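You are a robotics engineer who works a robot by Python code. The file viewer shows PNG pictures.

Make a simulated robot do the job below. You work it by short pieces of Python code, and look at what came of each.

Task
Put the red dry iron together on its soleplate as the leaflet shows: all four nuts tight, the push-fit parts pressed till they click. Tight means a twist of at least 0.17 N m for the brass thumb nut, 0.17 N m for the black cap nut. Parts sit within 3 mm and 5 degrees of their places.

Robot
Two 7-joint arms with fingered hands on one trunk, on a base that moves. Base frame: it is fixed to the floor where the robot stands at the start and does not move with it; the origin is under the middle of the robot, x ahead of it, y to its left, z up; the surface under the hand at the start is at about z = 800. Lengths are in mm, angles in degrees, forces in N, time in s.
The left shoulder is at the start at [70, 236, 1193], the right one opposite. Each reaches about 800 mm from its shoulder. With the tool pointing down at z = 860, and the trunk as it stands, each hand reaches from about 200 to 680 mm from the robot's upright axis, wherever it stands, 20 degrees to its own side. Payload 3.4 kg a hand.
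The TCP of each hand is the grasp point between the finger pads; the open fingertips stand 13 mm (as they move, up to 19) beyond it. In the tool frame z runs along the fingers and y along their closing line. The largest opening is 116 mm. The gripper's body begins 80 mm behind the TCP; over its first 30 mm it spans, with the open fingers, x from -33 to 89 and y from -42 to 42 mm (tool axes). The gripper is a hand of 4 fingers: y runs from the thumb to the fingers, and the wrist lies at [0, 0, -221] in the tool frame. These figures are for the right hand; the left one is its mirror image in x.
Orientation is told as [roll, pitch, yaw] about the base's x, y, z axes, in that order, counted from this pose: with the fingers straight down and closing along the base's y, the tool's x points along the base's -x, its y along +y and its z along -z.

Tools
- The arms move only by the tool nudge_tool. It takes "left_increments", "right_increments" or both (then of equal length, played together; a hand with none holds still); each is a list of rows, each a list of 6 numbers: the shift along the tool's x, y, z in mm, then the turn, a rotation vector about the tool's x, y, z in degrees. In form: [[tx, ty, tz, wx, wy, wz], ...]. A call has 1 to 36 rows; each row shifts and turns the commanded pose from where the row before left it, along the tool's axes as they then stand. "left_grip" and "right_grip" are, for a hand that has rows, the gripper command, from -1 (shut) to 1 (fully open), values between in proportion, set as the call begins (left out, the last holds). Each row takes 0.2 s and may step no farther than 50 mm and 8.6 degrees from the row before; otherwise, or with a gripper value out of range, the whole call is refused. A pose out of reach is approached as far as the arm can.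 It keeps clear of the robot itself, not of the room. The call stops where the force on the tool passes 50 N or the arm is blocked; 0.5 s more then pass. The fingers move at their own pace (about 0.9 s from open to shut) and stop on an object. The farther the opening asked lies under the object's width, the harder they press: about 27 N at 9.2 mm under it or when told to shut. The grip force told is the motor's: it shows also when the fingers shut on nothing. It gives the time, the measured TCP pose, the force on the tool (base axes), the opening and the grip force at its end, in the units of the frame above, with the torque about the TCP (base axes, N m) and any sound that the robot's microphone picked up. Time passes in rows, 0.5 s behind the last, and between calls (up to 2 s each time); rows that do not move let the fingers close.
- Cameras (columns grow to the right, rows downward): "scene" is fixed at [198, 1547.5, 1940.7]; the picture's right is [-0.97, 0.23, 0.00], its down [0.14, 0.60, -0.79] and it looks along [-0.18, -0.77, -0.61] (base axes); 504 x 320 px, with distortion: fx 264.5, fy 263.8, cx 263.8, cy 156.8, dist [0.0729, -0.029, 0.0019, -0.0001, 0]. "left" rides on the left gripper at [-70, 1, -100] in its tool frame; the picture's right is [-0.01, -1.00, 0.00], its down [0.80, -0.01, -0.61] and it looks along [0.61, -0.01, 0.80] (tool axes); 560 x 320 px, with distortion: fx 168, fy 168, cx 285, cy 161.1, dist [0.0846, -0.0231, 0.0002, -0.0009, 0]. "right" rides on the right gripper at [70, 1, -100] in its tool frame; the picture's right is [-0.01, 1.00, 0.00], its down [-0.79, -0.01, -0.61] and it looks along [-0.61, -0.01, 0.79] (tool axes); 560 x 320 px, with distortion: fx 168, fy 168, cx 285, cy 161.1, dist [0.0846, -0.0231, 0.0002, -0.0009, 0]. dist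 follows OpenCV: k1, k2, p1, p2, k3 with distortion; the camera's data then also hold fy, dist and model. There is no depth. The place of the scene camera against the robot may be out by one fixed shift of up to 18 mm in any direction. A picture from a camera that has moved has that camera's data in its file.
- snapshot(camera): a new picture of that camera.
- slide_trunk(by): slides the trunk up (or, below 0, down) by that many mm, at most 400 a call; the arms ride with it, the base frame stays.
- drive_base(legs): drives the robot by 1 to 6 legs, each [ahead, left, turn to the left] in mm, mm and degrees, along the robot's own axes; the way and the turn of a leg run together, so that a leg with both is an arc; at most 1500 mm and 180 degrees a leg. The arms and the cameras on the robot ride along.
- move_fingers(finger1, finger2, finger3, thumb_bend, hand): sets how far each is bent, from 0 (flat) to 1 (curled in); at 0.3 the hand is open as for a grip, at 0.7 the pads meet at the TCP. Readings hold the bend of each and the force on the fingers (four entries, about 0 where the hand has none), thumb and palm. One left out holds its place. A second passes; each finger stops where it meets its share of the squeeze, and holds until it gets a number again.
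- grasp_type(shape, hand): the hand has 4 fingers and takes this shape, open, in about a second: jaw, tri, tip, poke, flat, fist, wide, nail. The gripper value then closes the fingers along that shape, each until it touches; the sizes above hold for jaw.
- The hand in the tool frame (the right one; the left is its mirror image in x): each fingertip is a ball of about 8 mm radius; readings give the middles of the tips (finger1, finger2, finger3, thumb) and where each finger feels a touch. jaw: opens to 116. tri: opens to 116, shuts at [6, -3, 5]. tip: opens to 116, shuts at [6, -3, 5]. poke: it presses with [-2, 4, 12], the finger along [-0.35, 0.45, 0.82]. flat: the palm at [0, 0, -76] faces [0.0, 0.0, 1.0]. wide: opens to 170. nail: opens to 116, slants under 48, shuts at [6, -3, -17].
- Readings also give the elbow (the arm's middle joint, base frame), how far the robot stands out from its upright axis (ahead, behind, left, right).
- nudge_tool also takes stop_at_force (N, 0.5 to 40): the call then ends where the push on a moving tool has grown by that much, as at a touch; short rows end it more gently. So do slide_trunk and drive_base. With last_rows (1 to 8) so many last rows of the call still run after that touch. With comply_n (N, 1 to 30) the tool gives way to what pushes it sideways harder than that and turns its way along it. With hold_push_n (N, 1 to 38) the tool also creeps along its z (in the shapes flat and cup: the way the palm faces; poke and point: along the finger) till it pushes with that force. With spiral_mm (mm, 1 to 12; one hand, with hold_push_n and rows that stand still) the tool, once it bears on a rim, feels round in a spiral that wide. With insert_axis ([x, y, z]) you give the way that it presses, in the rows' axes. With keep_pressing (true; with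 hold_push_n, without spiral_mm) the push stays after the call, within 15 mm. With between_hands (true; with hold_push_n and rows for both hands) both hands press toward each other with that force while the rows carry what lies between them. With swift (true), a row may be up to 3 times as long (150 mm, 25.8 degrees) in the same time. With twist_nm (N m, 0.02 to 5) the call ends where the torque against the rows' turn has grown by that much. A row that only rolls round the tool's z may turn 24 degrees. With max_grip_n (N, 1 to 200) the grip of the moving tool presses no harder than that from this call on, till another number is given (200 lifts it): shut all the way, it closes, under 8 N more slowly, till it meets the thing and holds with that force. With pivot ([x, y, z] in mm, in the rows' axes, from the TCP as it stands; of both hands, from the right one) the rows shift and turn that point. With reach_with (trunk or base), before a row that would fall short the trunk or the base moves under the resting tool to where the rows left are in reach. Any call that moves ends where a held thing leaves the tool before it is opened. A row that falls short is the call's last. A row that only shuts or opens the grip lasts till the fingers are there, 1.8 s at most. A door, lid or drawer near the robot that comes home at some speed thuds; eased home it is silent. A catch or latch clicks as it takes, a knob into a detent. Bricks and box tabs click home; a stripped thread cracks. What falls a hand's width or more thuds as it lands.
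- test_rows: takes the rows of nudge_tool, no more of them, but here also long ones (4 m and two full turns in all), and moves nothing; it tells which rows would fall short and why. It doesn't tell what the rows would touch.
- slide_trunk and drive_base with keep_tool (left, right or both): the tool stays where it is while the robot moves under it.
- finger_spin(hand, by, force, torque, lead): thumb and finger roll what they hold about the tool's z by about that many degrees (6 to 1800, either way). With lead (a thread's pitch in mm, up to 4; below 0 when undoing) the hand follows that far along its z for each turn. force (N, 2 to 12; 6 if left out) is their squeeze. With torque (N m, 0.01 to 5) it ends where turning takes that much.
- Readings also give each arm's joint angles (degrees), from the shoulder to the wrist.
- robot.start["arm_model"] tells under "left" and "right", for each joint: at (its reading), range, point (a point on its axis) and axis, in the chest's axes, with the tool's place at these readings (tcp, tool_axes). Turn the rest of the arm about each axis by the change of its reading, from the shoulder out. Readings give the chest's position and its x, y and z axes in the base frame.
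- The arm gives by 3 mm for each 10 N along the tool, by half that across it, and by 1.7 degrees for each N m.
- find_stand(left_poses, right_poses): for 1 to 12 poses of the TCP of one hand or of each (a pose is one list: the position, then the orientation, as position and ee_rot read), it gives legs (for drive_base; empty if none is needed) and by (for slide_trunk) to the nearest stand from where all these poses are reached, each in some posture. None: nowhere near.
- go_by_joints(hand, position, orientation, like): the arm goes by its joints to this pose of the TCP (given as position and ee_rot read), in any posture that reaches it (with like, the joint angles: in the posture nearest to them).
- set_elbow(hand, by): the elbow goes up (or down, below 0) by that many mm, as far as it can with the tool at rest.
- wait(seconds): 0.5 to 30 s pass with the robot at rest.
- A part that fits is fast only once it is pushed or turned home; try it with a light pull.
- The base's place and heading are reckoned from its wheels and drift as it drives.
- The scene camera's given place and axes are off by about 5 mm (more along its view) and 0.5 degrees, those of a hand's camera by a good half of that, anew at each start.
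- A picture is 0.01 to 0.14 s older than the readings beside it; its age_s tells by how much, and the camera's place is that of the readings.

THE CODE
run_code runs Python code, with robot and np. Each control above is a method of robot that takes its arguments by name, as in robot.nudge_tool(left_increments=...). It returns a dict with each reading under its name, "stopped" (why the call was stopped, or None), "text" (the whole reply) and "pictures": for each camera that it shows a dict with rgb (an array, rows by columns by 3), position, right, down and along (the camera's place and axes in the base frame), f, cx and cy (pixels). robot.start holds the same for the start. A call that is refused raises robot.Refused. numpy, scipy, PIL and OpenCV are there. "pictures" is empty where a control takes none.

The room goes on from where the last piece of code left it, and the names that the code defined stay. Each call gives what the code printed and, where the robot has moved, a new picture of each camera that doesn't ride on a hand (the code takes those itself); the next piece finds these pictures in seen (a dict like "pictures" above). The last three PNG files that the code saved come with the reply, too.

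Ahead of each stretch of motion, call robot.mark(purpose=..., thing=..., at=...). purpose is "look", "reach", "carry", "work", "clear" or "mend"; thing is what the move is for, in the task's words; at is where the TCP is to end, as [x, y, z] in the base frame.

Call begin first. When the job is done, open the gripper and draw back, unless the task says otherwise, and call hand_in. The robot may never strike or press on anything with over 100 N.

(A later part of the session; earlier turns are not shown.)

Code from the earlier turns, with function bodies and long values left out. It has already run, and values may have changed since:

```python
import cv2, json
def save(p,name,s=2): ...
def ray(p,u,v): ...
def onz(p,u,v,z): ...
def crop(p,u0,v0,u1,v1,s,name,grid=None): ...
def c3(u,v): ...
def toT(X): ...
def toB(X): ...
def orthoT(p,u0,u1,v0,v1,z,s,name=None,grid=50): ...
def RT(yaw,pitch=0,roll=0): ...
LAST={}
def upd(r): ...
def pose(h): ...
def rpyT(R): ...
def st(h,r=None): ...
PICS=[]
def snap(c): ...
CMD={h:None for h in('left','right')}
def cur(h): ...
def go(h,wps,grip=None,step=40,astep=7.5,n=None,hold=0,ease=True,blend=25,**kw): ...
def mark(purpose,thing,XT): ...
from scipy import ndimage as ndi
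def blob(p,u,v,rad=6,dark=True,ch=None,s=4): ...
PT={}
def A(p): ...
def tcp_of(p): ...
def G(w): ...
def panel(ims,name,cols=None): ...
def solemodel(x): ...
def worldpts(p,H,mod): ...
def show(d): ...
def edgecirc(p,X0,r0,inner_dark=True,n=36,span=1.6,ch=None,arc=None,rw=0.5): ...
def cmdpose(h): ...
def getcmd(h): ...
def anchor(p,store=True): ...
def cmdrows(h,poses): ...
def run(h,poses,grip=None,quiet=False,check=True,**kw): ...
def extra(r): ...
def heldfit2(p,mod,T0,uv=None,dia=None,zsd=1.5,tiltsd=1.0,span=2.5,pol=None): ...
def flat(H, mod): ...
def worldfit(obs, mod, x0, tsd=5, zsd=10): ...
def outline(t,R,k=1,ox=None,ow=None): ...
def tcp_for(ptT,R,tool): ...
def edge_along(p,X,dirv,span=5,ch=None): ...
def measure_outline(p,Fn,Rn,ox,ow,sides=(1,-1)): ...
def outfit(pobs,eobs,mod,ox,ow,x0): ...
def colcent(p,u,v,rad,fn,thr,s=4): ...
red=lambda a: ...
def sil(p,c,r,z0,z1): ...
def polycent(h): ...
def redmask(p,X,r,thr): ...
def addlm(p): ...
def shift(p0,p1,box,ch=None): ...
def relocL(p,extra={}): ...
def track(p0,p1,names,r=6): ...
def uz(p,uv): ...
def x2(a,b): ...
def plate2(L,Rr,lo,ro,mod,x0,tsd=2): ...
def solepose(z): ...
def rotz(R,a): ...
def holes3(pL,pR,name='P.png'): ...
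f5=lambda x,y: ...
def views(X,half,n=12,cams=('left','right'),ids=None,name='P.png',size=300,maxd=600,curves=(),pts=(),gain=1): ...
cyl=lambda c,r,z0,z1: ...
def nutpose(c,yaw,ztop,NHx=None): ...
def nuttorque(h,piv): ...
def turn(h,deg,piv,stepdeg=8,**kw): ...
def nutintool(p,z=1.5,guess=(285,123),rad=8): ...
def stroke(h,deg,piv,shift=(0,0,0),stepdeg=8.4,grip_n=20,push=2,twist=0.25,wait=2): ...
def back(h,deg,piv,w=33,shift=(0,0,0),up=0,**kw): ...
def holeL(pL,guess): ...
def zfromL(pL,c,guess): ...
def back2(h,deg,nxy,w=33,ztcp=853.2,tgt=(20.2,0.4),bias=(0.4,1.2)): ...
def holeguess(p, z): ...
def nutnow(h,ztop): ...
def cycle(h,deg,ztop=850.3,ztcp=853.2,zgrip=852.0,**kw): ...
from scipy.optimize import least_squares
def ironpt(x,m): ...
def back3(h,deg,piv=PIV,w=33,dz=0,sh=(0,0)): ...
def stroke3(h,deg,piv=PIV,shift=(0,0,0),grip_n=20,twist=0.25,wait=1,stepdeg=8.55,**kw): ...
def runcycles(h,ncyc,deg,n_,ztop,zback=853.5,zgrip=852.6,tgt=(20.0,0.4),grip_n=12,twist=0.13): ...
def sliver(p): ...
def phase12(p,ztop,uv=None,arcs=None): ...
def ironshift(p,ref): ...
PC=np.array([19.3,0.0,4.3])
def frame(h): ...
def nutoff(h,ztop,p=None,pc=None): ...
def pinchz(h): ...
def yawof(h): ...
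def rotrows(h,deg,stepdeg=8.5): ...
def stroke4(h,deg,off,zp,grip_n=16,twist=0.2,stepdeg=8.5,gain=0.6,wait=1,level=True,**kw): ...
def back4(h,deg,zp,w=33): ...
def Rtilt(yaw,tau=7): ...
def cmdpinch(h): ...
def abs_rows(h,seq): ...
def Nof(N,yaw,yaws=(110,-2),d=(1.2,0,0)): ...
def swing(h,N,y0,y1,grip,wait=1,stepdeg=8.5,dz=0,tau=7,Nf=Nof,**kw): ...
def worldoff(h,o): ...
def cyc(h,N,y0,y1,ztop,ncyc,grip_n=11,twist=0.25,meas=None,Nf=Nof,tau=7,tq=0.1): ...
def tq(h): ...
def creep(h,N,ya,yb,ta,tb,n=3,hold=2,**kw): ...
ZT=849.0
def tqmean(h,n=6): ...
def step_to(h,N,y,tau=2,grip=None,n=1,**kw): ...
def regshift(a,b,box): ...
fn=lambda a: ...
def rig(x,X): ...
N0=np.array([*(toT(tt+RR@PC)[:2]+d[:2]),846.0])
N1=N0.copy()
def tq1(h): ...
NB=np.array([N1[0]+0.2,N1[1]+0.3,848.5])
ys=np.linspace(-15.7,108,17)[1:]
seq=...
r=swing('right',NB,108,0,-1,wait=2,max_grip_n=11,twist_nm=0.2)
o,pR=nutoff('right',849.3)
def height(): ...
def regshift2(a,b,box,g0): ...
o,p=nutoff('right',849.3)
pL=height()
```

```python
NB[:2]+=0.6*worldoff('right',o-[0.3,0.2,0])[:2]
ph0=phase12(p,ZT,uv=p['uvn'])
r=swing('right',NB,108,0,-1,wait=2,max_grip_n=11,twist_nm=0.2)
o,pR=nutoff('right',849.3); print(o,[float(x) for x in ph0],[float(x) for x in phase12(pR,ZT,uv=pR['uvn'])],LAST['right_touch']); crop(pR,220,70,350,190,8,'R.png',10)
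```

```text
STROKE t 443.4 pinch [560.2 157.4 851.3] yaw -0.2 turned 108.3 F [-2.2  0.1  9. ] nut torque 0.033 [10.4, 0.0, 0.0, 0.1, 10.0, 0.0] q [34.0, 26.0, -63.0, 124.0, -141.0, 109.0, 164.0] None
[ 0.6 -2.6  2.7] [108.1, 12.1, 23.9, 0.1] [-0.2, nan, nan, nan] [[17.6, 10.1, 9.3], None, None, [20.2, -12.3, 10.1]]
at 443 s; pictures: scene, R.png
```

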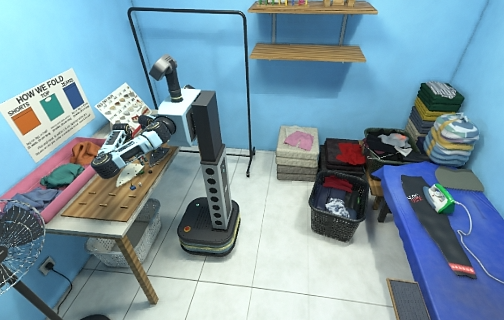

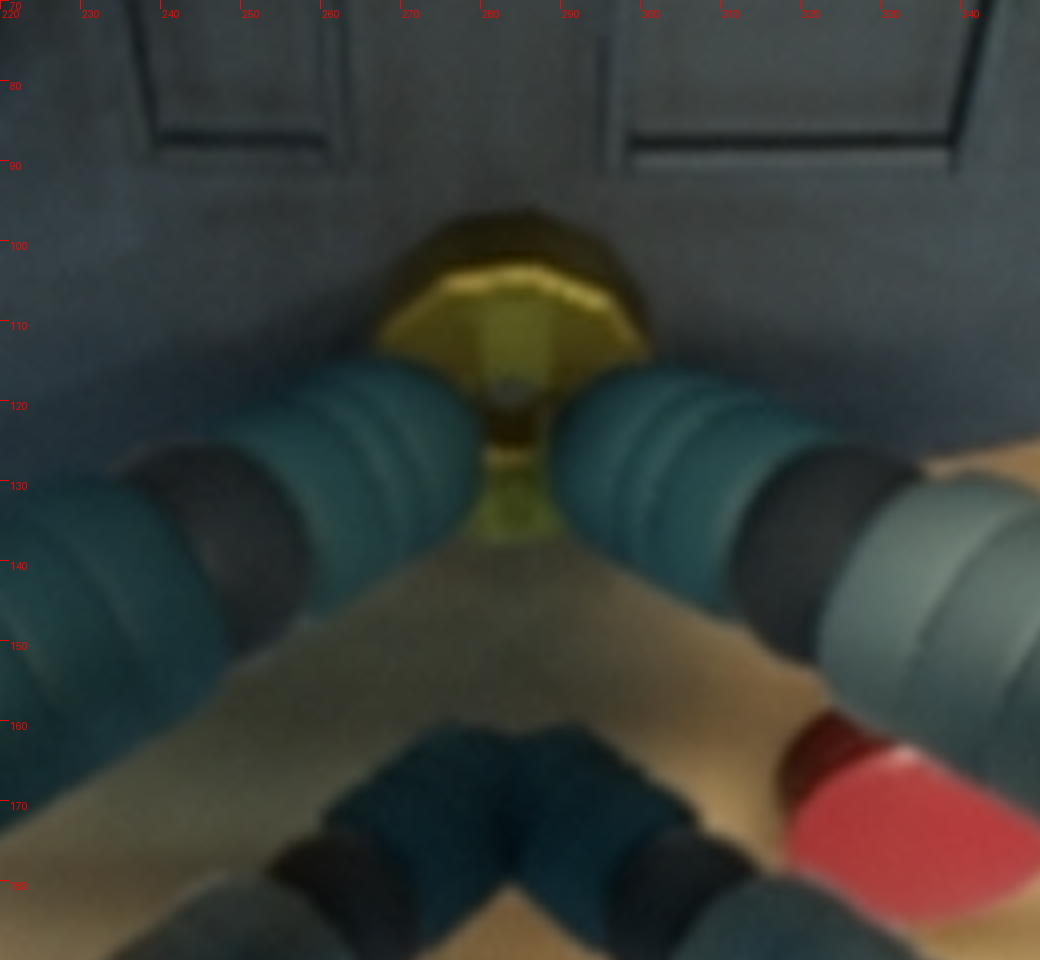

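```python
N0=np.array([NB[0]+0.2,NB[1],845.6])
seq=[(cmdpinch('right'),getcmd('right')[1])]+[(N0+[0,0,dz],Rtilt(y,tt)) for y,tt,dz in [(6,5,2),(12,3,1),(18,1,0),(21,0,0)]]
r=upd(robot.nudge_tool(right_increments=abs_rows('right',seq),right_grip=G(29))); CMD['right']=None; st('right'); extra(r)
o,p=nutoff('right',ZT); print(o,[float(x) for x in phase12(p,ZT,uv=p['uvn'])],pinchz('right')); crop(p,220,70,350,190,8,'R.png',10)
```

```text
right t 446.5 T [578.1 163.5 849.2] rpyT [ 0.1  0.  20.8] F [0.8 0.4 0.4] Tq [-0.01, 0.02, 0.03] w 29.0 ff 0.0 [0.0, 0.0, 0.1, 0.0, 0.0, 0.0] q [42.0, 26.0, -67.0, 118.0, -130.0, 106.0, 146.0] stopped None
[ 0.7 -0.1 -5. ] [20.9, 20.7, 29.8, 0.14] 844.9000065492729
at 446 s; pictures: scene, R.png
```

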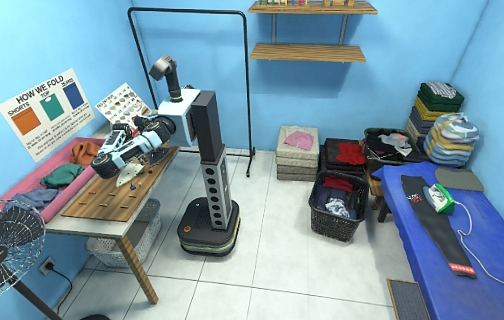

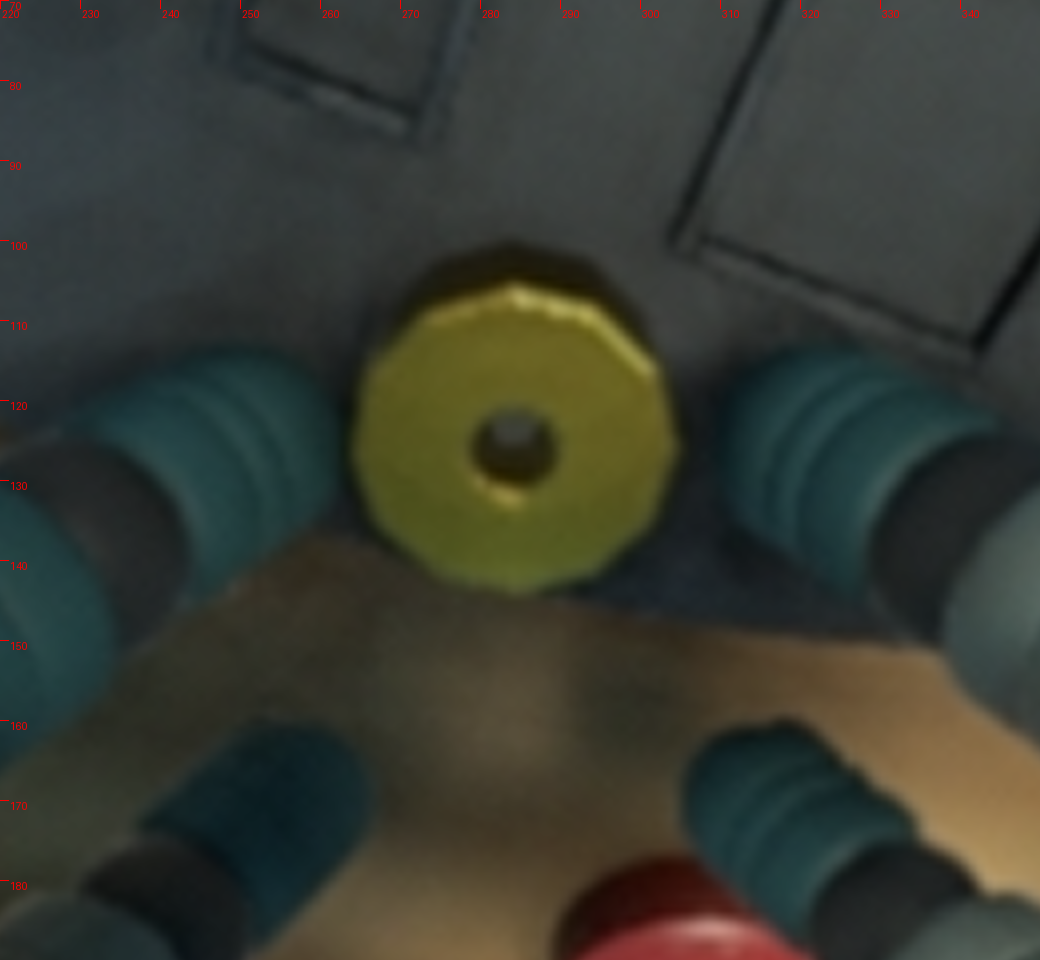

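```python
N0[:2]+=0.6*worldoff('right',o-[-0.4,0.3,0])[:2]
mark('work','brass thumb nut',N0+[19,-4,4.3])
r=upd(robot.nudge_tool(right_increments=abs_rows('right',[(N0,Rtilt(y,0)) for y in (13,5.5)]))); CMD['right']=None
o,p=nutoff('right',ZT); print(o)
N0[:2]+=0.6*worldoff('right',o-[-0.4,0.3,0])[:2]
T,p=step_to('right',N0,5.5,tau=0,grip=-1,n=4,max_grip_n=200)
for y in (-1,-5,-8.5):
    T,p=step_to('right',N0,y,tau=0)
```

```text
[-2.3 -0.5 -3.8]
yaw 5.6 tq -0.04 F [-0.2  0.  -0.1] ff 24.1 24.1 off [-0.4 -0.7 -3.9] phase w/tool 22.1 16.5 tips [19.0, 14.7, 3.7] [17.9, -18.1, 3.1] None
yaw -1.1 tq 0.05 F [-2.5  1.1 -0.5] ff 24.1 23.2 off [-0.4 -0.6 -3.3] phase w/tool 17.5 18.4 tips [19.0, 14.7, 3.7] [17.9, -18.1, 3.1] None
yaw -5.1 tq 0.035 F [-3.3  3.7  0. ] ff 26.1 23.0 off [ 0.3 -0.3 -4.7] phase w/tool 13.2 18.3 tips [19.0, 14.7, 3.7] [17.9, -18.1, 3.1] None
yaw -8.8 tq 0.043 F [-2.1  4.7  0.2] ff 26.9 22.7 off [ 0.2 -0.3 -4.4] phase w/tool 10.7 19.3 tips [19.0, 14.7, 3.7] [17.9, -18.1, 3.1] None
at 453 s; pictures: scene
```

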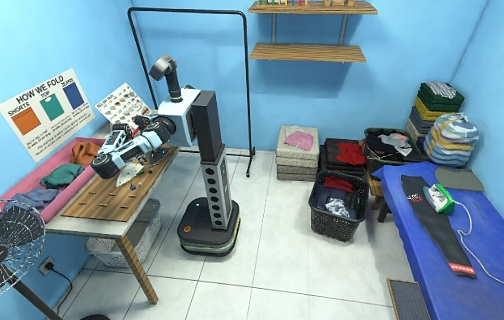

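```python
def regrip(h,N,ya,yb,tau=0,w=29,tgt=(-0.4,0.3),lift=1.0):
    n=int(np.ceil(abs(yb-ya)/8.4)); seq=[(cmdpinch(h),getcmd(h)[1])]+[(N+[0,0,lift*(k<n-1)],Rtilt(y,tau)) for k,y in enumerate(np.linspace(ya,yb,n+1)[1:])]
    r=upd(robot.nudge_tool(**{h+'_increments':abs_rows(h,seq),h+'_grip':G(w)})); CMD[h]=None; extra(r)
    o,p=nutoff(h,ZT); print('open at yaw',round(yawof(h),1),'off',o,[float(x) for x in phase12(p,ZT,uv=p['uvn'])],'pinch z',round(pinchz(h),1),LAST[h+'_finger forces'])
    assert np.hypot(*o[:2])<4.5
    N[:2]+=0.6*worldoff(h,o-[*tgt,0])[:2]
N0[1]+=0.5
regrip('right',N0,-8.5,24)
T,p=step_to('right',N0,24,tau=0,grip=-1,n=4,max_grip_n=200)
for y in (16,9,3):
    T,p=step_to('right',N0,y,tau=0)
    if T>0.11: break
```

```text
open at yaw 24.0 off [-0.6  0.6 -1.9] [24.0, 11.0, 16.9, 0.11] pinch z 846.0 [0.0, 0.0, 0.0, 0.0, 0.0, 0.1]
yaw 24.1 tq 0.059 F [ 0.5 -2.7  0.1] ff 22.9 25.8 off [ 1.1  1.1 -4.2] phase w/tool 8.5 14.3 tips [19.3, 17.0, 4.5] [19.1, -16.4, 3.0] None
yaw 16.0 tq 0.009 F [ 1.3 -2.9 -0.8] ff 23.3 26.2 off [ 1.1  1.  -4.3] phase w/tool 29.0 12.8 tips [19.3, 17.0, 4.5] [19.1, -16.4, 3.0] None
yaw 9.2 tq 0.106 F [ 0.9 -1.7 -2.4] ff 23.5 25.7 off [ 0.5  1.1 -2.9] phase w/tool 21.6 12.4 tips [19.3, 17.0, 4.5] [19.1, -16.4, 3.0] None
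yaw 3.4 tq 0.023 F [ 2.  -2.3 -2.5] ff 23.3 26.0 off [ 0.5  1.1 -3.2] phase w/tool 18.0 14.7 tips [19.3, 17.0, 4.5] [17.1, -15.5, 3.1] None
at 463 s; pictures: scene
```

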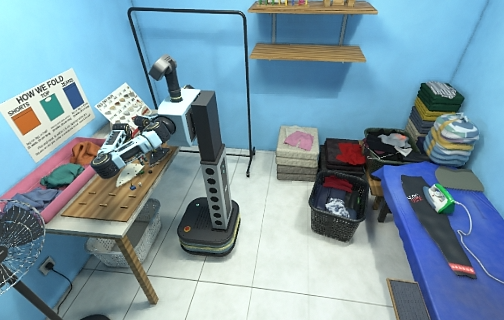

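```python
r=upd(robot.nudge_tool(right_increments=abs_rows('right',[(N0,Rtilt(y,0)) for y in (-3,-9,-14)]),twist_nm=0.25)); CMD['right']=None; extra(r)
o,p=nutoff('right',ZT); print(o,[float(x) for x in phase12(p,ZT,uv=p['uvn'])],nuttorque('right',PC),r['stopped']); crop(p,220,70,350,190,8,'R.png',10)
```

```text
[ 1.6  0.7 -5.2] [-13.9, 0.3, 14.2, 0.1] 0.062 None
at 464 s; pictures: scene, R.png
```

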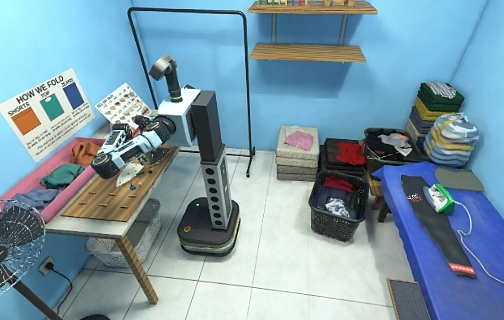

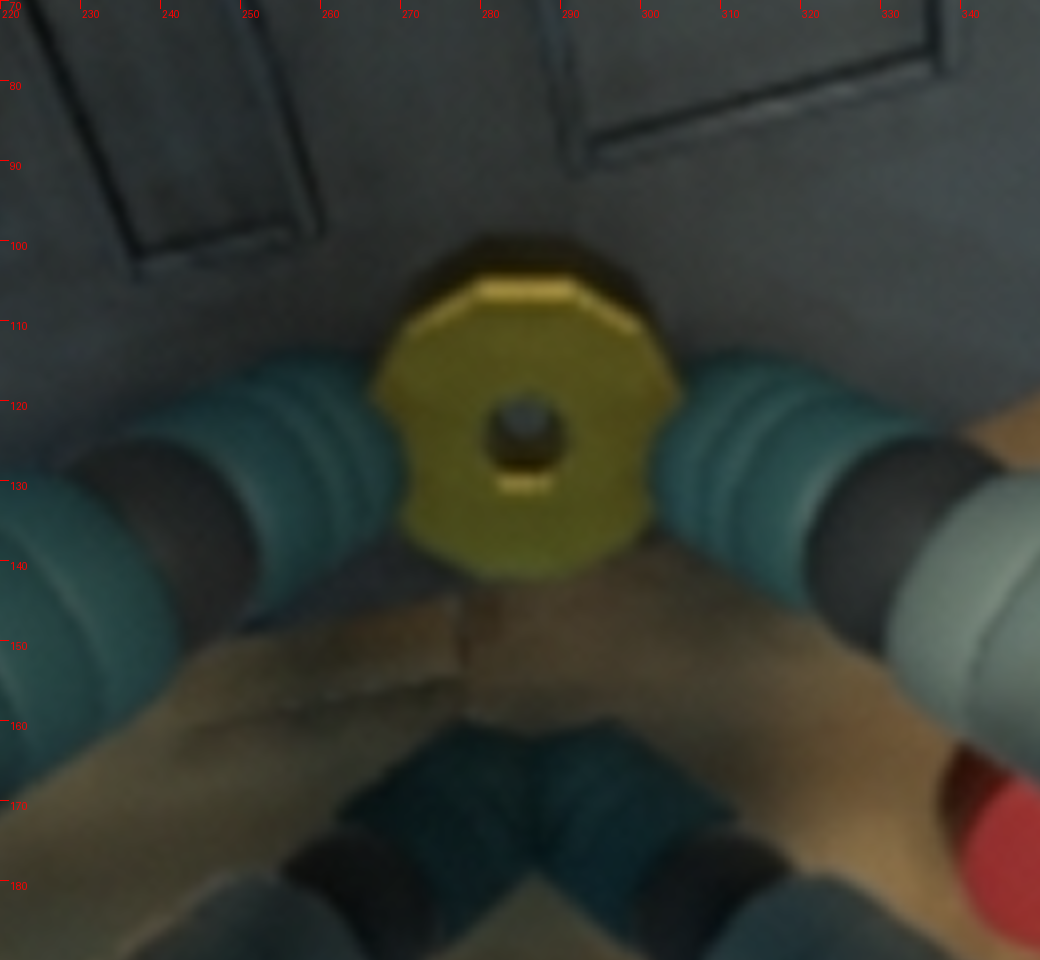

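```python
def zmod(y): return float(np.interp(y,[20,30],[0,2.2]))
def shortcycle(h,N,ya=33,yb=-14,zm=zmod,grip_n=14,twist=0.16,tgt=(-0.2,0.3),tau=0):
    n=int(np.ceil(abs(yb-ya)/8.4)); ys=np.linspace(yb,ya,n+1)
    seq=[(cmdpinch(h),getcmd(h)[1])]+[(N+[0,0,zm(y+(4 if ya>yb else 0))],Rtilt(y,tau)) for y in ys[1:]]
    r=upd(robot.nudge_tool(**{h+'_increments':abs_rows(h,seq),h+'_grip':G(29)})); CMD[h]=None; extra(r)
    o,p=nutoff(h,ZT); ph0=phase12(p,ZT,uv=p['uvn']); print('open: off',np.round(o,1),'phase',ph0[1],ph0[2],'z',round(pinchz(h),1),LAST[h+'_finger forces'])
    assert np.hypot(*o[:2])<4.5
    N[:2]+=0.5*worldoff(h,o-[*tgt,0])[:2]
    seq=[(N+[0,0,zm(ya)],Rtilt(ya,tau))]*2+[(N+[0,0,zm(y)],Rtilt(y,tau)) for y in ys[::-1][1:]]
    r=upd(robot.nudge_tool(**{h+'_increments':abs_rows(h,seq),h+'_grip':-1},max_grip_n=grip_n,twist_nm=twist)); CMD[h]=None; extra(r)
    o,p=nutoff(h,ZT); ph=phase12(p,ZT,uv=p['uvn']); print('  end t',LAST['clock'],'yaw',round(yawof(h),1),'off',np.round(o,1),'phase',ph[1],ph[2],'tq',nuttorque(h,PC),'F',toT(LAST[h+'_force']),LAST[h+'_finger forces'],'z',round(pinchz(h),1),r['stopped']); sliv(p)
    return r,p,ph0,ph
def sliv(q):
    u,v=q['uvn']; s=np.arange(-6,4,0.5); prof=ndi.map_coordinates(q['rgb'][...,2].astype(float),[v+s,u+0*s],order=3); d=ray(A(q),u,v); print('     sliver ang',round(np.degrees(np.arccos(-d[2])),1),np.round(prof).astype(int).tolist())
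sliv(p)
for k in range(3):
    r,p,ph0,ph=shortcycle('right',N0)
    if r['stopped'] or abs(ph[2]-15)>5: break
crop(p,220,70,350,190,8,'R.png',10)
```

```text
sliver ang 25.6 [38, 42, 44, 47, 50, 51, 51, 49, 45, 39, 30, 22, 16, 13, 10, 7, 1, 1, 8, 24]
open: off [ 1.3  1.6 -1.1] phase 0.2 27.3 z 847.8 [0.0, 0.1, 0.0, 0.0, 0.0, 0.1]
  end t 469.4 yaw -14.1 off [ 2.6  1.4 -3.5] phase 8.7 22.7 tq 0.074 F [ 2.6 -1.5  0.4] [11.4, 0.0, 0.0, 0.1, 14.0, 0.0] z 847.5 stopped in row 8 (right hand): the torque grew by the amount asked; the commanded pose is now the measured one
     sliver ang 24.6 [41, 46, 51, 54, 55, 57, 58, 57, 52, 41, 30, 23, 20, 19, 16, 10, 5, 5, 13, 30]
at 469 s; pictures: scene, R.png
```

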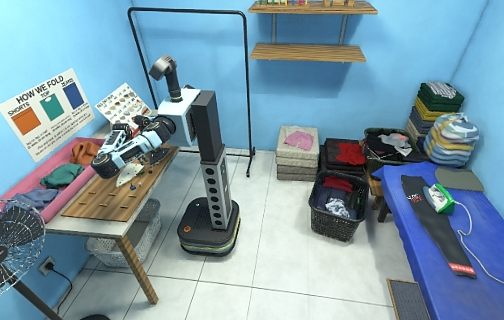

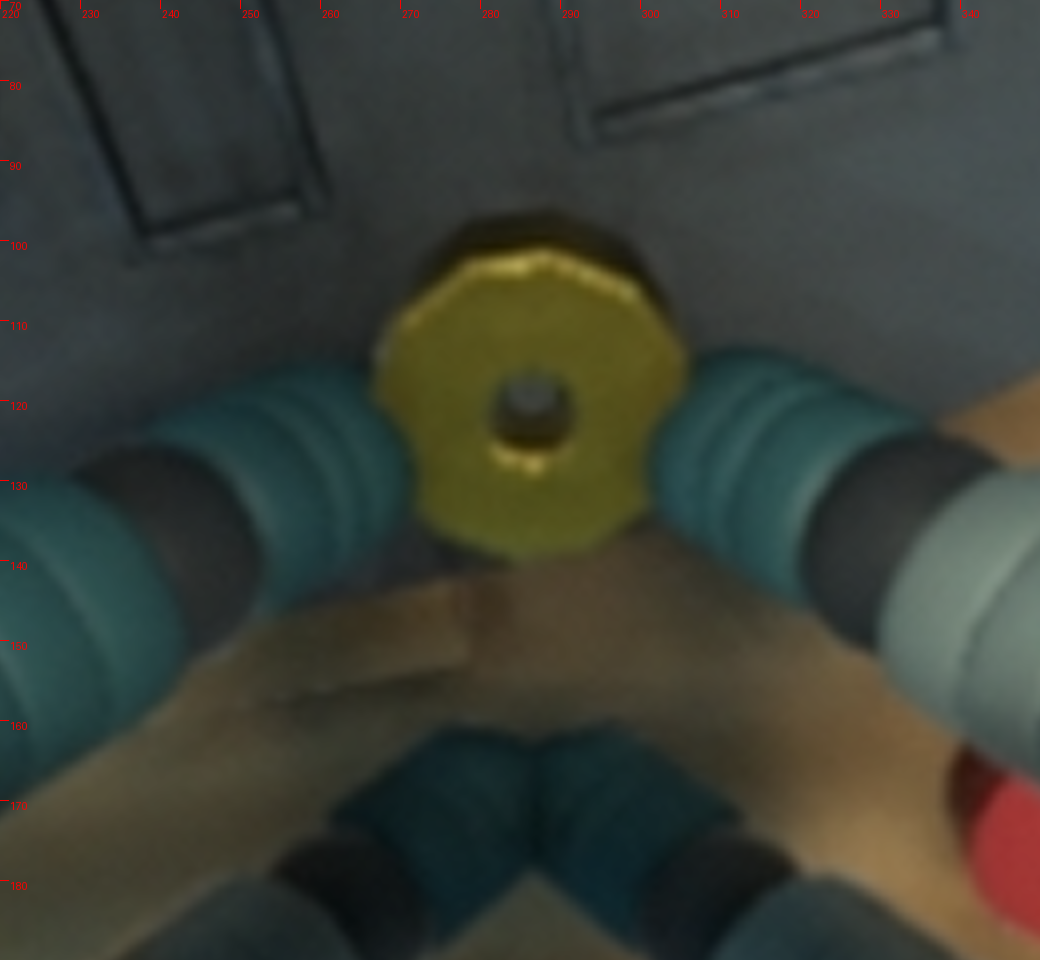

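```python
regrip('right',N0,-14,23.5,tgt=(-0.6,0.3))
T,p=step_to('right',N0,23.5,tau=0,grip=-1,n=4,max_grip_n=200)
def tighten(h,N,ys,tau=0,lim=24.0):
    for y in ys:
        T,p=step_to(h,N,y,tau=tau); ph=phase12(p,ZT,uv=p['uvn'])[2]; o,_=nutoff(h,ZT,p)
        if ph>lim or ph<8 or abs(o[0])>2.2: break
    return p
p=tighten('right',N0,(16,11,7,3.5,0))
```

```text
open at yaw 23.5 off [ 0.2  2.2 -1.4] [23.5, 7.7, 14.2, 0.12] pinch z 847.4 [0.0, 0.0, 0.1, 0.0, 0.0, 0.0]
yaw 23.5 tq -0.043 F [ 0.8 -1.   0.1] ff 24.4 25.6 off [-1.   1.1 -3.2] phase w/tool 9.8 16.3 tips [18.9, 16.4, 4.4] [18.9, -15.9, 2.9] None
yaw 16.1 tq 0.117 F [ 1.1 -1.5  0.2] ff 24.4 26.7 off [-0.9  1.  -3.9] phase w/tool 6.7 20.6 tips [18.9, 16.4, 4.4] [18.9, -15.9, 2.9] None
yaw 11.4 tq 0.081 F [0.5 0.2 1.2] ff 26.1 26.1 off [-1.9  1.1 -2.3] phase w/tool 1.1 19.6 tips [18.9, 16.4, 4.4] [17.9, -16.2, 3.6] None
yaw 7.3 tq 0.11 F [ 0.5 -1.5  2.6] ff 26.0 27.7 off [-1.4  0.9 -3.6] phase w/tool 29.2 21.9 tips [18.9, 16.4, 4.4] [17.9, -16.2, 3.6] None
yaw 3.9 tq 0.118 F [-1.9 -1.3  1.6] ff 25.4 26.7 off [-1.2  0.9 -3. ] phase w/tool 24.1 20.3 tips [18.9, 16.4, 4.4] [18.5, -16.0, 4.5] None
yaw 0.3 tq 0.136 F [-0.3 -0.7  1.7] ff 25.9 26.2 off [-1.5  0.8 -2.6] phase w/tool 21.0 20.6 tips [18.9, 16.4, 4.4] [18.5, -16.0, 4.5] None
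at 482 s; pictures: scene
```

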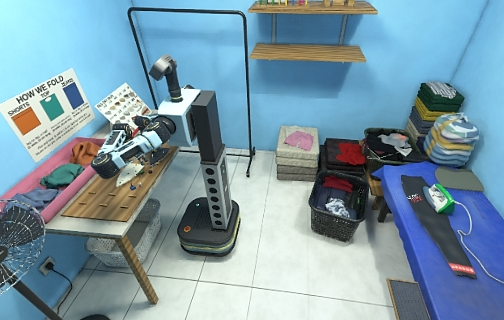

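```python
N0[:2]+=worldoff('right',np.array([-0.4,0.2,0]))[:2]
p=tighten('right',N0,(-4,-8,-11.5,-14.5),lim=25.5)
```

```text
yaw -3.9 tq 0.133 F [-2.8  0.3  1.2] ff 27.1 26.5 off [-1.1  0.9 -2.7] phase w/tool 19.0 22.7 tips [18.9, 16.4, 4.4] [18.5, -16.0, 4.5] None
yaw -7.6 tq 0.182 F [-1.5  0.3  1. ] ff 27.0 26.7 off [-0.8  0.8 -3.5] phase w/tool 15.4 23.2 tips [18.9, 16.4, 4.4] [17.8, -15.8, 4.2] None
yaw -11.1 tq 0.243 F [-0.5 -0.8  1. ] ff 26.1 27.3 off [-0.9  0.6 -3.6] phase w/tool 13.8 24.9 tips [18.9, 16.4, 4.4] [17.8, -15.8, 4.2] None
yaw -13.9 tq 0.187 F [-0.5 -1.1  0.7] ff 26.1 27.2 off [-0.8  0.6 -3.5] phase w/tool 11.9 25.7 tips [18.9, 16.4, 4.4] [18.8, -16.3, 4.2] None
at 487 s; pictures: scene
```

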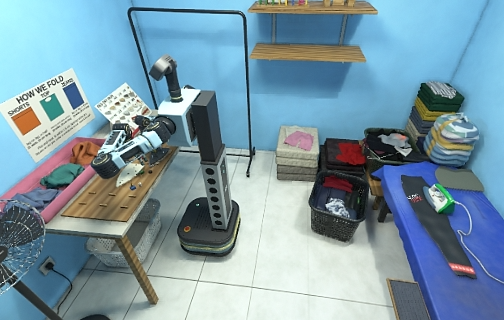

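```python
T,p=step_to('right',N0,-16,tau=0)
v=[T]+[tq1('right')[0] for k in range(3)]; print(v,np.mean(v))
```

```text
yaw -15.6 tq 0.185 F [ 0.  -0.3  1. ] ff 26.7 26.8 off [-0.7  0.6 -3.8] phase w/tool 10.3 25.9 tips [18.9, 16.4, 4.4] [18.8, -16.3, 4.2] None
[0.185, 0.199, 0.198, 0.186] 0.192
at 490 s; pictures: scene
```

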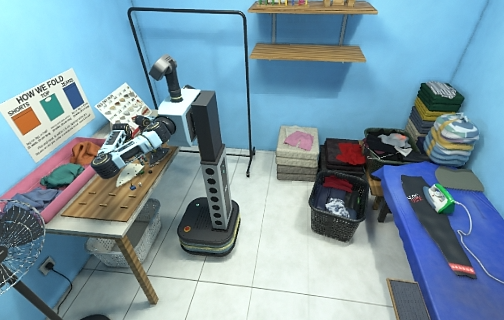

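```python
regrip('right',N0,-15.6,24,tgt=(-0.8,0.5))
T,p=step_to('right',N0,24,tau=0,grip=-1,n=4,max_grip_n=200)
o,_=nutoff('right',ZT,p); N0[:2]+=0.5*worldoff('right',o-[-0.8,0.6,0])[:2]
p=tighten('right',N0,(18,15,12.5,10.5,8.5,6.5),lim=26.6)
```

```text
open at yaw 23.9 off [-0.7  0.3 -3.6] [24.0, 10.7, 16.7, 0.11] pinch z 845.4 [0.0, 0.1, 0.0, 0.0, 0.0, 0.0]
yaw 24.1 tq 0.078 F [ 0.6 -1.  -0.1] ff 25.5 26.4 off [-0.4  0.9 -4.5] phase w/tool 9.4 15.3 tips [19.8, 15.9, 4.2] [17.5, -15.5, 2.9] None
yaw 18.2 tq 0.212 F [ 0.8 -1.8  0.1] ff 26.3 28.1 off [-0.5  0.8 -4.2] phase w/tool 6.4 18.0 tips [19.8, 15.9, 4.2] [17.5, -15.5, 2.9] None
yaw 15.6 tq 0.215 F [ 0.5 -0.7 -0. ] ff 26.8 28.0 off [-0.7  0.9 -3.8] phase w/tool 4.5 19.0 tips [19.8, 15.9, 4.2] [17.5, -15.5, 2.9] None
yaw 13.0 tq 0.172 F [ 2.7 -0.3 -0.1] ff 26.1 27.2 off [-1.5  0.5 -3.5] phase w/tool 2.3 19.4 tips [19.8, 15.9, 4.2] [16.7, -17.5, 3.9] None
yaw 11.1 tq 0.231 F [1.3 0.3 0.1] ff 27.6 27.8 off [-1.2  0.5 -3.6] phase w/tool 0.5 19.5 tips [19.8, 15.9, 4.2] [17.9, -16.7, 4.3] None
yaw 9.0 tq 0.275 F [ 3.   0.8 -0.2] ff 27.3 28.0 off [-1.1  0.6 -3.4] phase w/tool 29.3 20.3 tips [19.8, 15.9, 4.2] [17.9, -16.7, 4.3] None
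yaw 6.7 tq 0.252 F [ 2.7  1.  -0. ] ff 27.6 27.9 off [-1.2  0.7 -3.3] phase w/tool 26.4 19.6 tips [19.8, 15.9, 4.2] [17.9, -16.7, 4.3] None
at 503 s; pictures: scene
```

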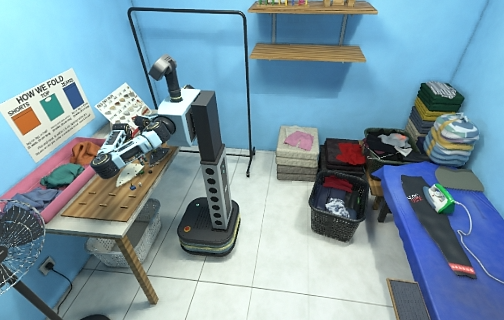

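```python
TIGHT={'B':0.25}
N1n=PT['nut1'].copy(); print(N1n)
t,R=pose('right'); X=toT(t); CMD['right']=None
mark('clear','brass thumb nut',X+[0,0,55])
R225=RT(225); Xh=tcp_for([N1n[0],N1n[1],905],R225,[19.3,0,4.3]); print(Xh)
run('right',[(t,R),(toB(X+[0,0,10]),R),(toB(X+[3,0,30]),RT(14)),(toB(X+[10,-5,55]),RT(22))],grip=G(38),max_grip_n=12)
mark('reach','brass thumb nut',tcp_for([N1n[0],N1n[1],821.7],R225,[19.3,0,4.3]))
go('right',[([630,115,925],RT(110)),([680,45,925],RT(200)),(Xh,R225)],step=40,astep=8.4,ease=False,hold=1)
pR=snap('right'); relocL(pR); anchor(pR,store=True); save(pR,'R.png',3)
```

```text
[708.4  37.1 827.7]
[694.7  23.5 909.3]
right t 505.1 T [586.5 156.3 905.1] rpyT [ 0.   0.1 21.7] F [ 0.4  0.1 -0.2] Tq [-0.01, -0.01, -0.02] w 38.6 ff 0.1 [0.0, 0.0, 0.1, 0.1, 0.1, 0.0] q [53.0, 28.0, -68.0, 121.0, -117.0, 107.0, 150.0] stopped None
right t 510.8 T [693.2  22.6 910.3] rpyT [  -0.1    0.1 -134.9] F [-0.3 -0.3 -0.6] Tq [-0.01, -0.0, 0.02] w 38.6 ff 0.0 [0.0, 0.1, 0.0, 0.0, 0.0, 0.0] q [73.0, 50.0, -80.0, 107.0, -102.0, 90.0, -79.0] stopped None
reloc 252 [ 0.8  0.3 -0.8] [0.02, -0.08, -0.01] {'spR': 0.3, 'nut1': 0.1}
anchor right [693.2  23.1 908.2] [-0.08, 0.21, -134.79] | vs plan [-1.6 -0.4 -1.1] | vs reading [-0.   0.6 -2.1] | cmd-act [0.7 0.4 1.9] [-0.2, 0.1, -0.19]
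at 511 s; pictures: scene, R.png
```

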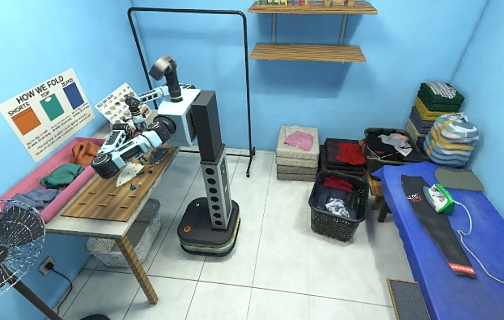

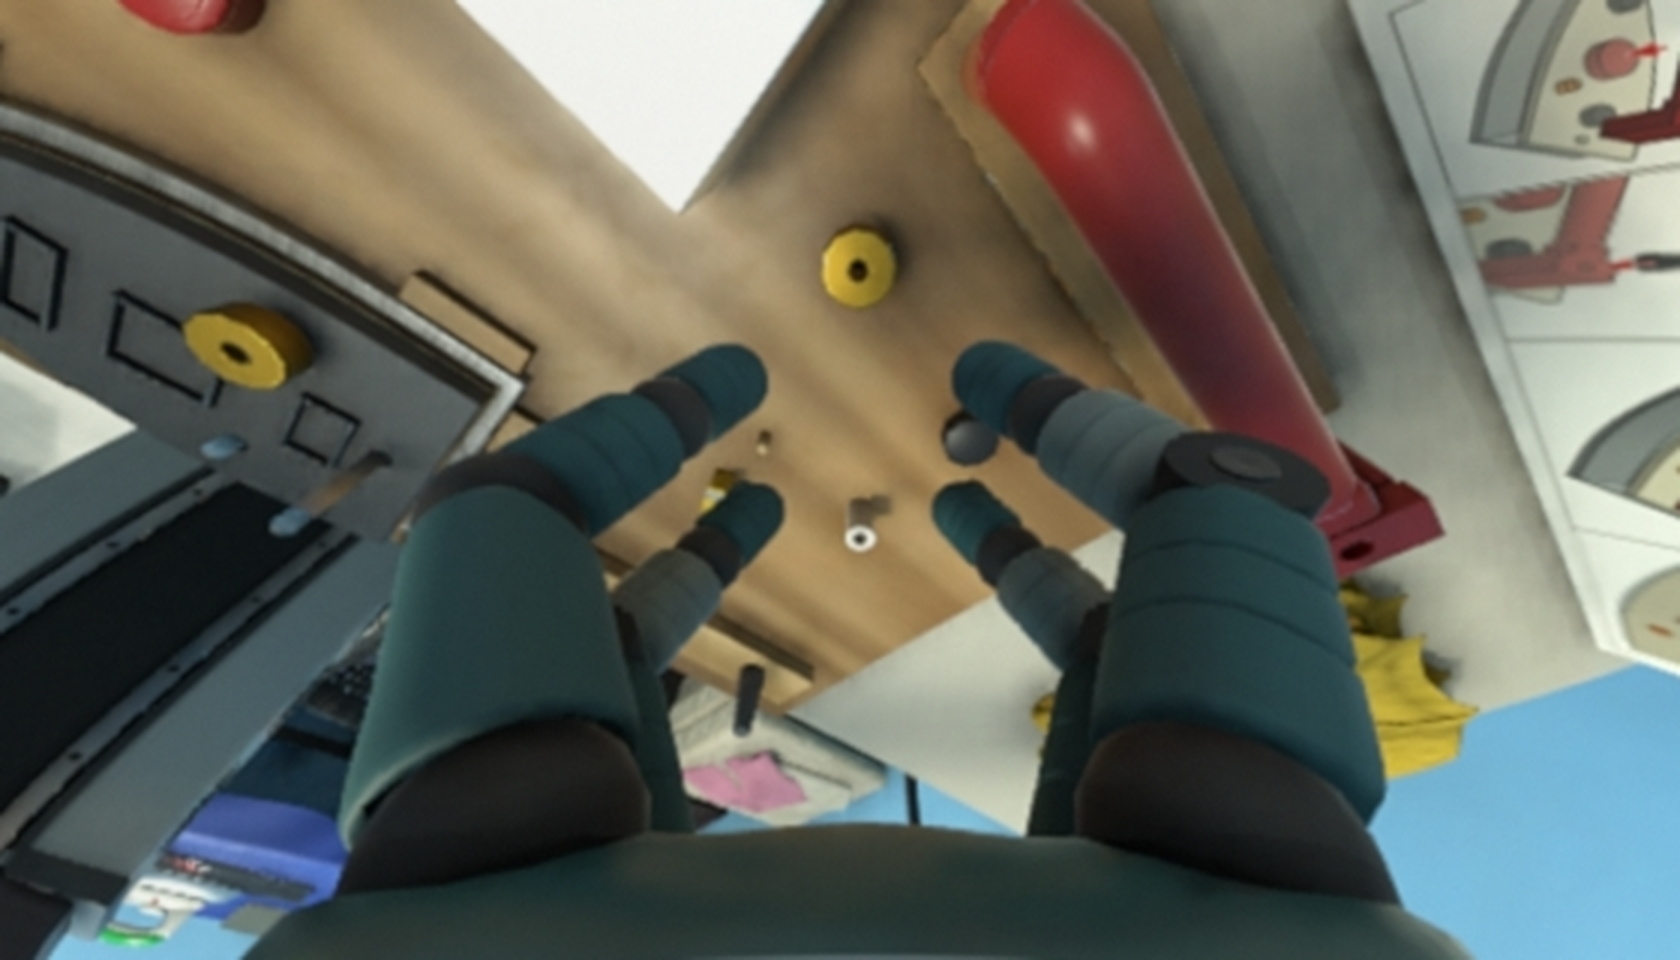

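```python
pA=pR; pB=PICS[202]
ims=[]
for z in (865,880):
    for p in (pA,pB): ims.append(orthoT(A(p),690,830,-150,100,z,3.4,None,grid=20))
panel(ims,'P.png',cols=2)
```

```text
at 511 s; pictures: P.png
```

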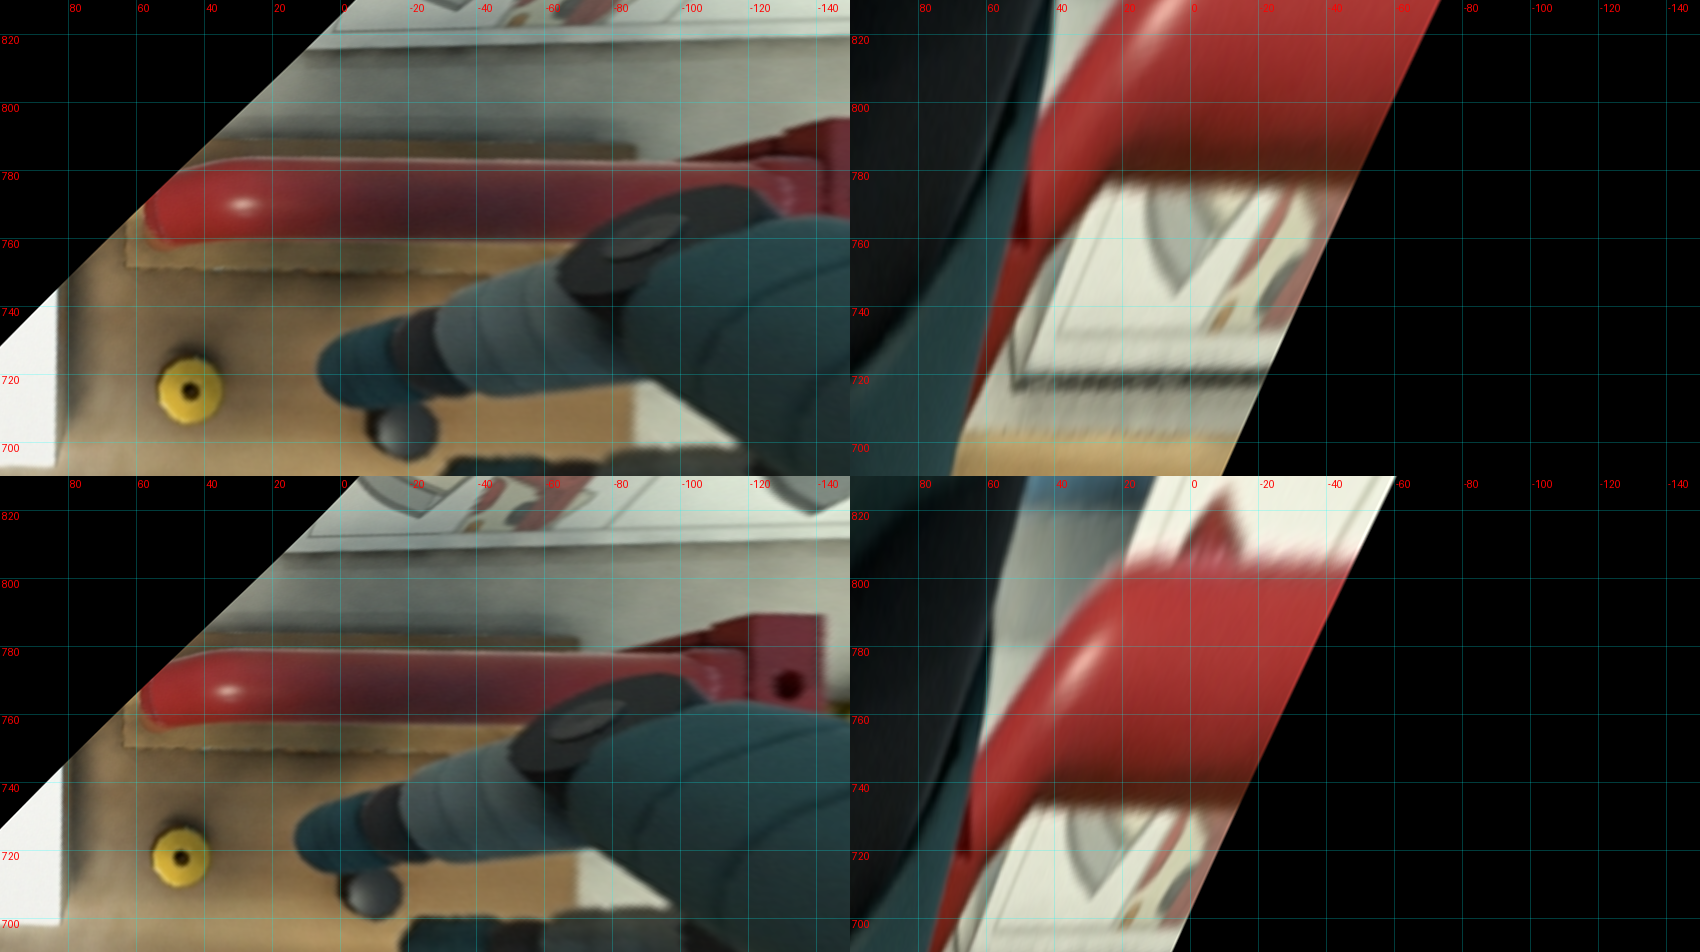

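```python
print('cover corner',toT(onz(A(pR),*c3(680,213),853)))
Xn=toT(onz(A(pR),*blob(pR,*c3(857,270),6),826.7)); print(Xn,[float(x) for x in phase12(pR,826.7,uv=blob(pR,*c3(857,270),6))])
R=RT(219); Xg=tcp_for([Xn[0],Xn[1],821.7],R,[19.2,0.3,4.5]); print(Xg)
go('right',[(Xg+[0,0,45],R),(Xg+[0,0,20],R,20)],grip=G(34),step=30,hold=1)
pR=snap('right'); relocL(pR); anchor(pR,store=False); save(pR,'R.png',3)
print(nutoff('right',826.7,pR)[0])
```

```text
cover corner [689.4  84.9 853. ]
[708.1  37.  826.7] [-134.8, 19.5, 4.3, 0.07]
[693.   25.2 826.2]
right t 512.2 T [694.9  25.  845.7] rpyT [   0.2   -0.4 -141.3] F [-0.1  0.2 -0.3] Tq [-0.01, -0.0, -0.02] w 33.4 ff 0.1 [0.1, 0.0, 0.1, 0.0, 0.0, 0.1] q [67.0, 47.0, -84.0, 102.0, -108.0, 83.0, -73.0] stopped None
Traceback (most recent call last):
  File "code64", line 14, in relocL
    e=addlm(p) ; e.update(extra); reloc(p,extra_obs=e)
  File "code63", line 4, in addlm
    c=redmask(p,PT.get('dial',[643,213,822]),19,0.27)
  File "code62", line 18, in redmask
    return colcent(p,*uv,rad,red,thr)
  File "code62", line 3, in colcent
    a=p['rgb'].astype(np.float32); g=fn(a); n=int(rad*s); uu,vv=np.meshgrid(u+np.arange(-n,n+1)/s,v+np.arange(-n,n+1)/s)
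                                              ~~~^^^^^^^
ValueError: cannot convert float NaN to integer
at 512 s; pictures: scene
```

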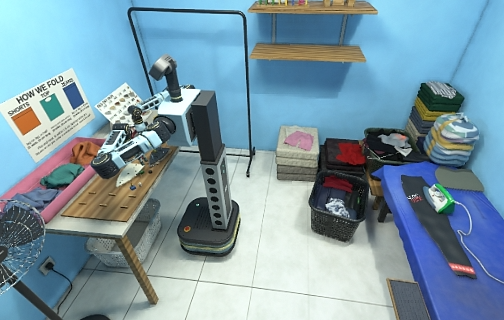

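```python
_addlm=addlm
def addlm(p):
    try: return _addlm(p)
    except Exception: return {}
relocL(pR); anchor(pR,store=False); save(pR,'R.png',3)
print(nutoff('right',826.7,pR)[0])
```

```text
reloc 253 [ 0.9 -0.1 -1.7] [-0.0, -0.07, -0.02] {'spR': 0.2, 'nut1': 0.2}
anchor right [692.5  24.8 843.8] [0.02, -0.31, -141.28] | vs plan [-0.5 -0.4 -2.4] | vs reading [-2.4 -0.2 -1.9] | cmd-act [1.4 1.  3.3] [0.0, -0.12, 0.08]
[ 0.4  0.2 12.7]
at 512 s; pictures: scene, R.png
```

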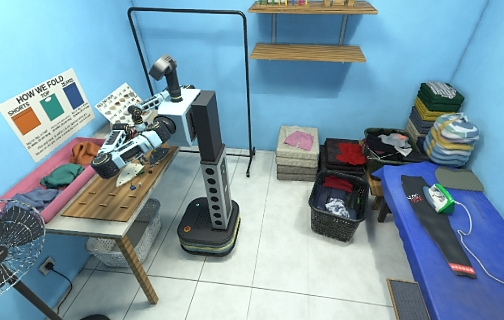

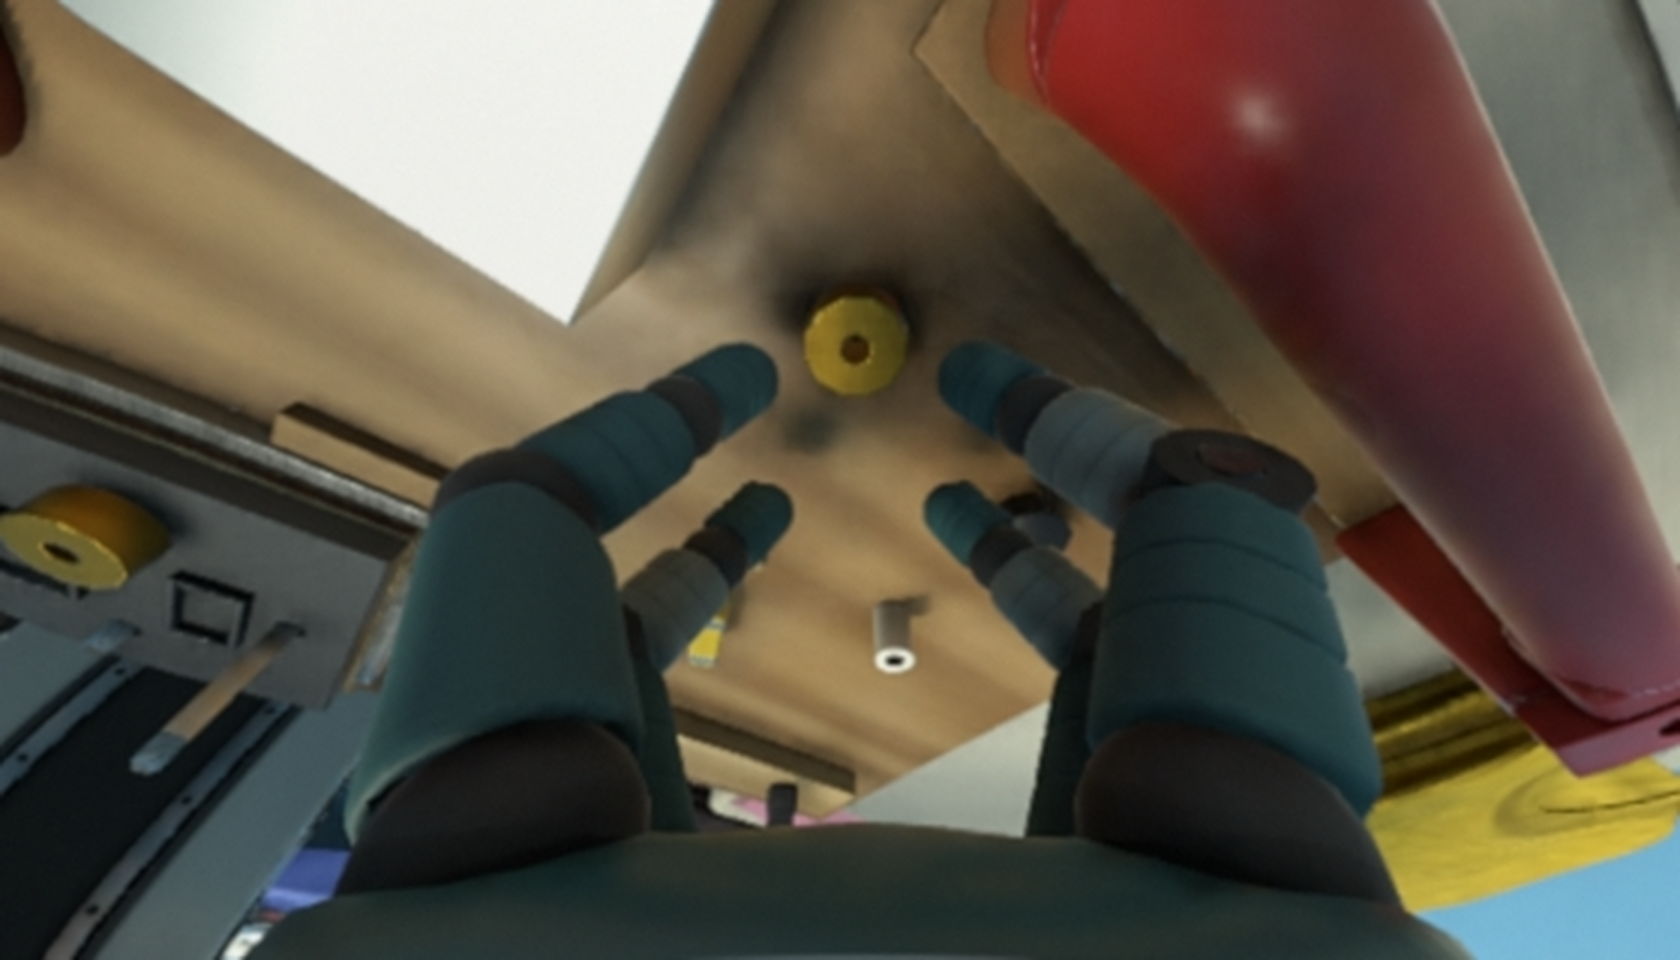

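```python
t,R=cur('right'); X=toT(t)
go('right',[(X+[0,0,-16.0],R)],step=7,stop_at_force=5)
o,p=nutoff('right',826.7); print(o)
assert LAST['stopped'] is None and np.hypot(*o[:2])<2.5
t,R=cur('right'); t=t+toB(0.5*worldoff('right',o-[-0.4,0.3,0]))
run('right',[(t,R)]*4,grip=-1,max_grip_n=13)
o,p=nutoff('right',826.7); print(o,LAST['right_touch'],LAST['right_fingertips']); crop(p,220,70,350,190,8,'R.png',10)
```

```text
right t 513.3 T [694.6  25.1 830. ] rpyT [   0.1   -0.4 -141.3] F [ 0.7 -0.5 -0.2] Tq [0.02, 0.03, 0.0] w 33.4 ff 0.2 [0.1, 0.0, 0.0, 0.0, 0.0, 0.0] q [66.0, 47.0, -85.0, 101.0, -109.0, 81.0, -74.0] stopped None
[ 0.2 -0.  -0.7]
right t 515.2 T [694.1  25.  829.6] rpyT [   0.2   -0.3 -141.3] F [ 1.1 -0.3  0.5] Tq [0.02, 0.02, 0.03] w 12.7 ff 13.0 [1.5, 0.0, 0.0, 0.0, 1.6, 0.0] q [66.0, 47.0, -85.0, 101.0, -109.0, 81.0, -74.0] stopped None
[ 0.2  2.2 -1.4] [[19.0, 13.0, 4.3], None, None, [18.3, -11.3, 3.6]] [[18.7, 19.9, 4.5], [-18.5, 7.0, 5.3], [-18.8, -4.9, 5.0], [17.2, -16.7, 4.4]]
at 515 s; pictures: scene, R.png
```

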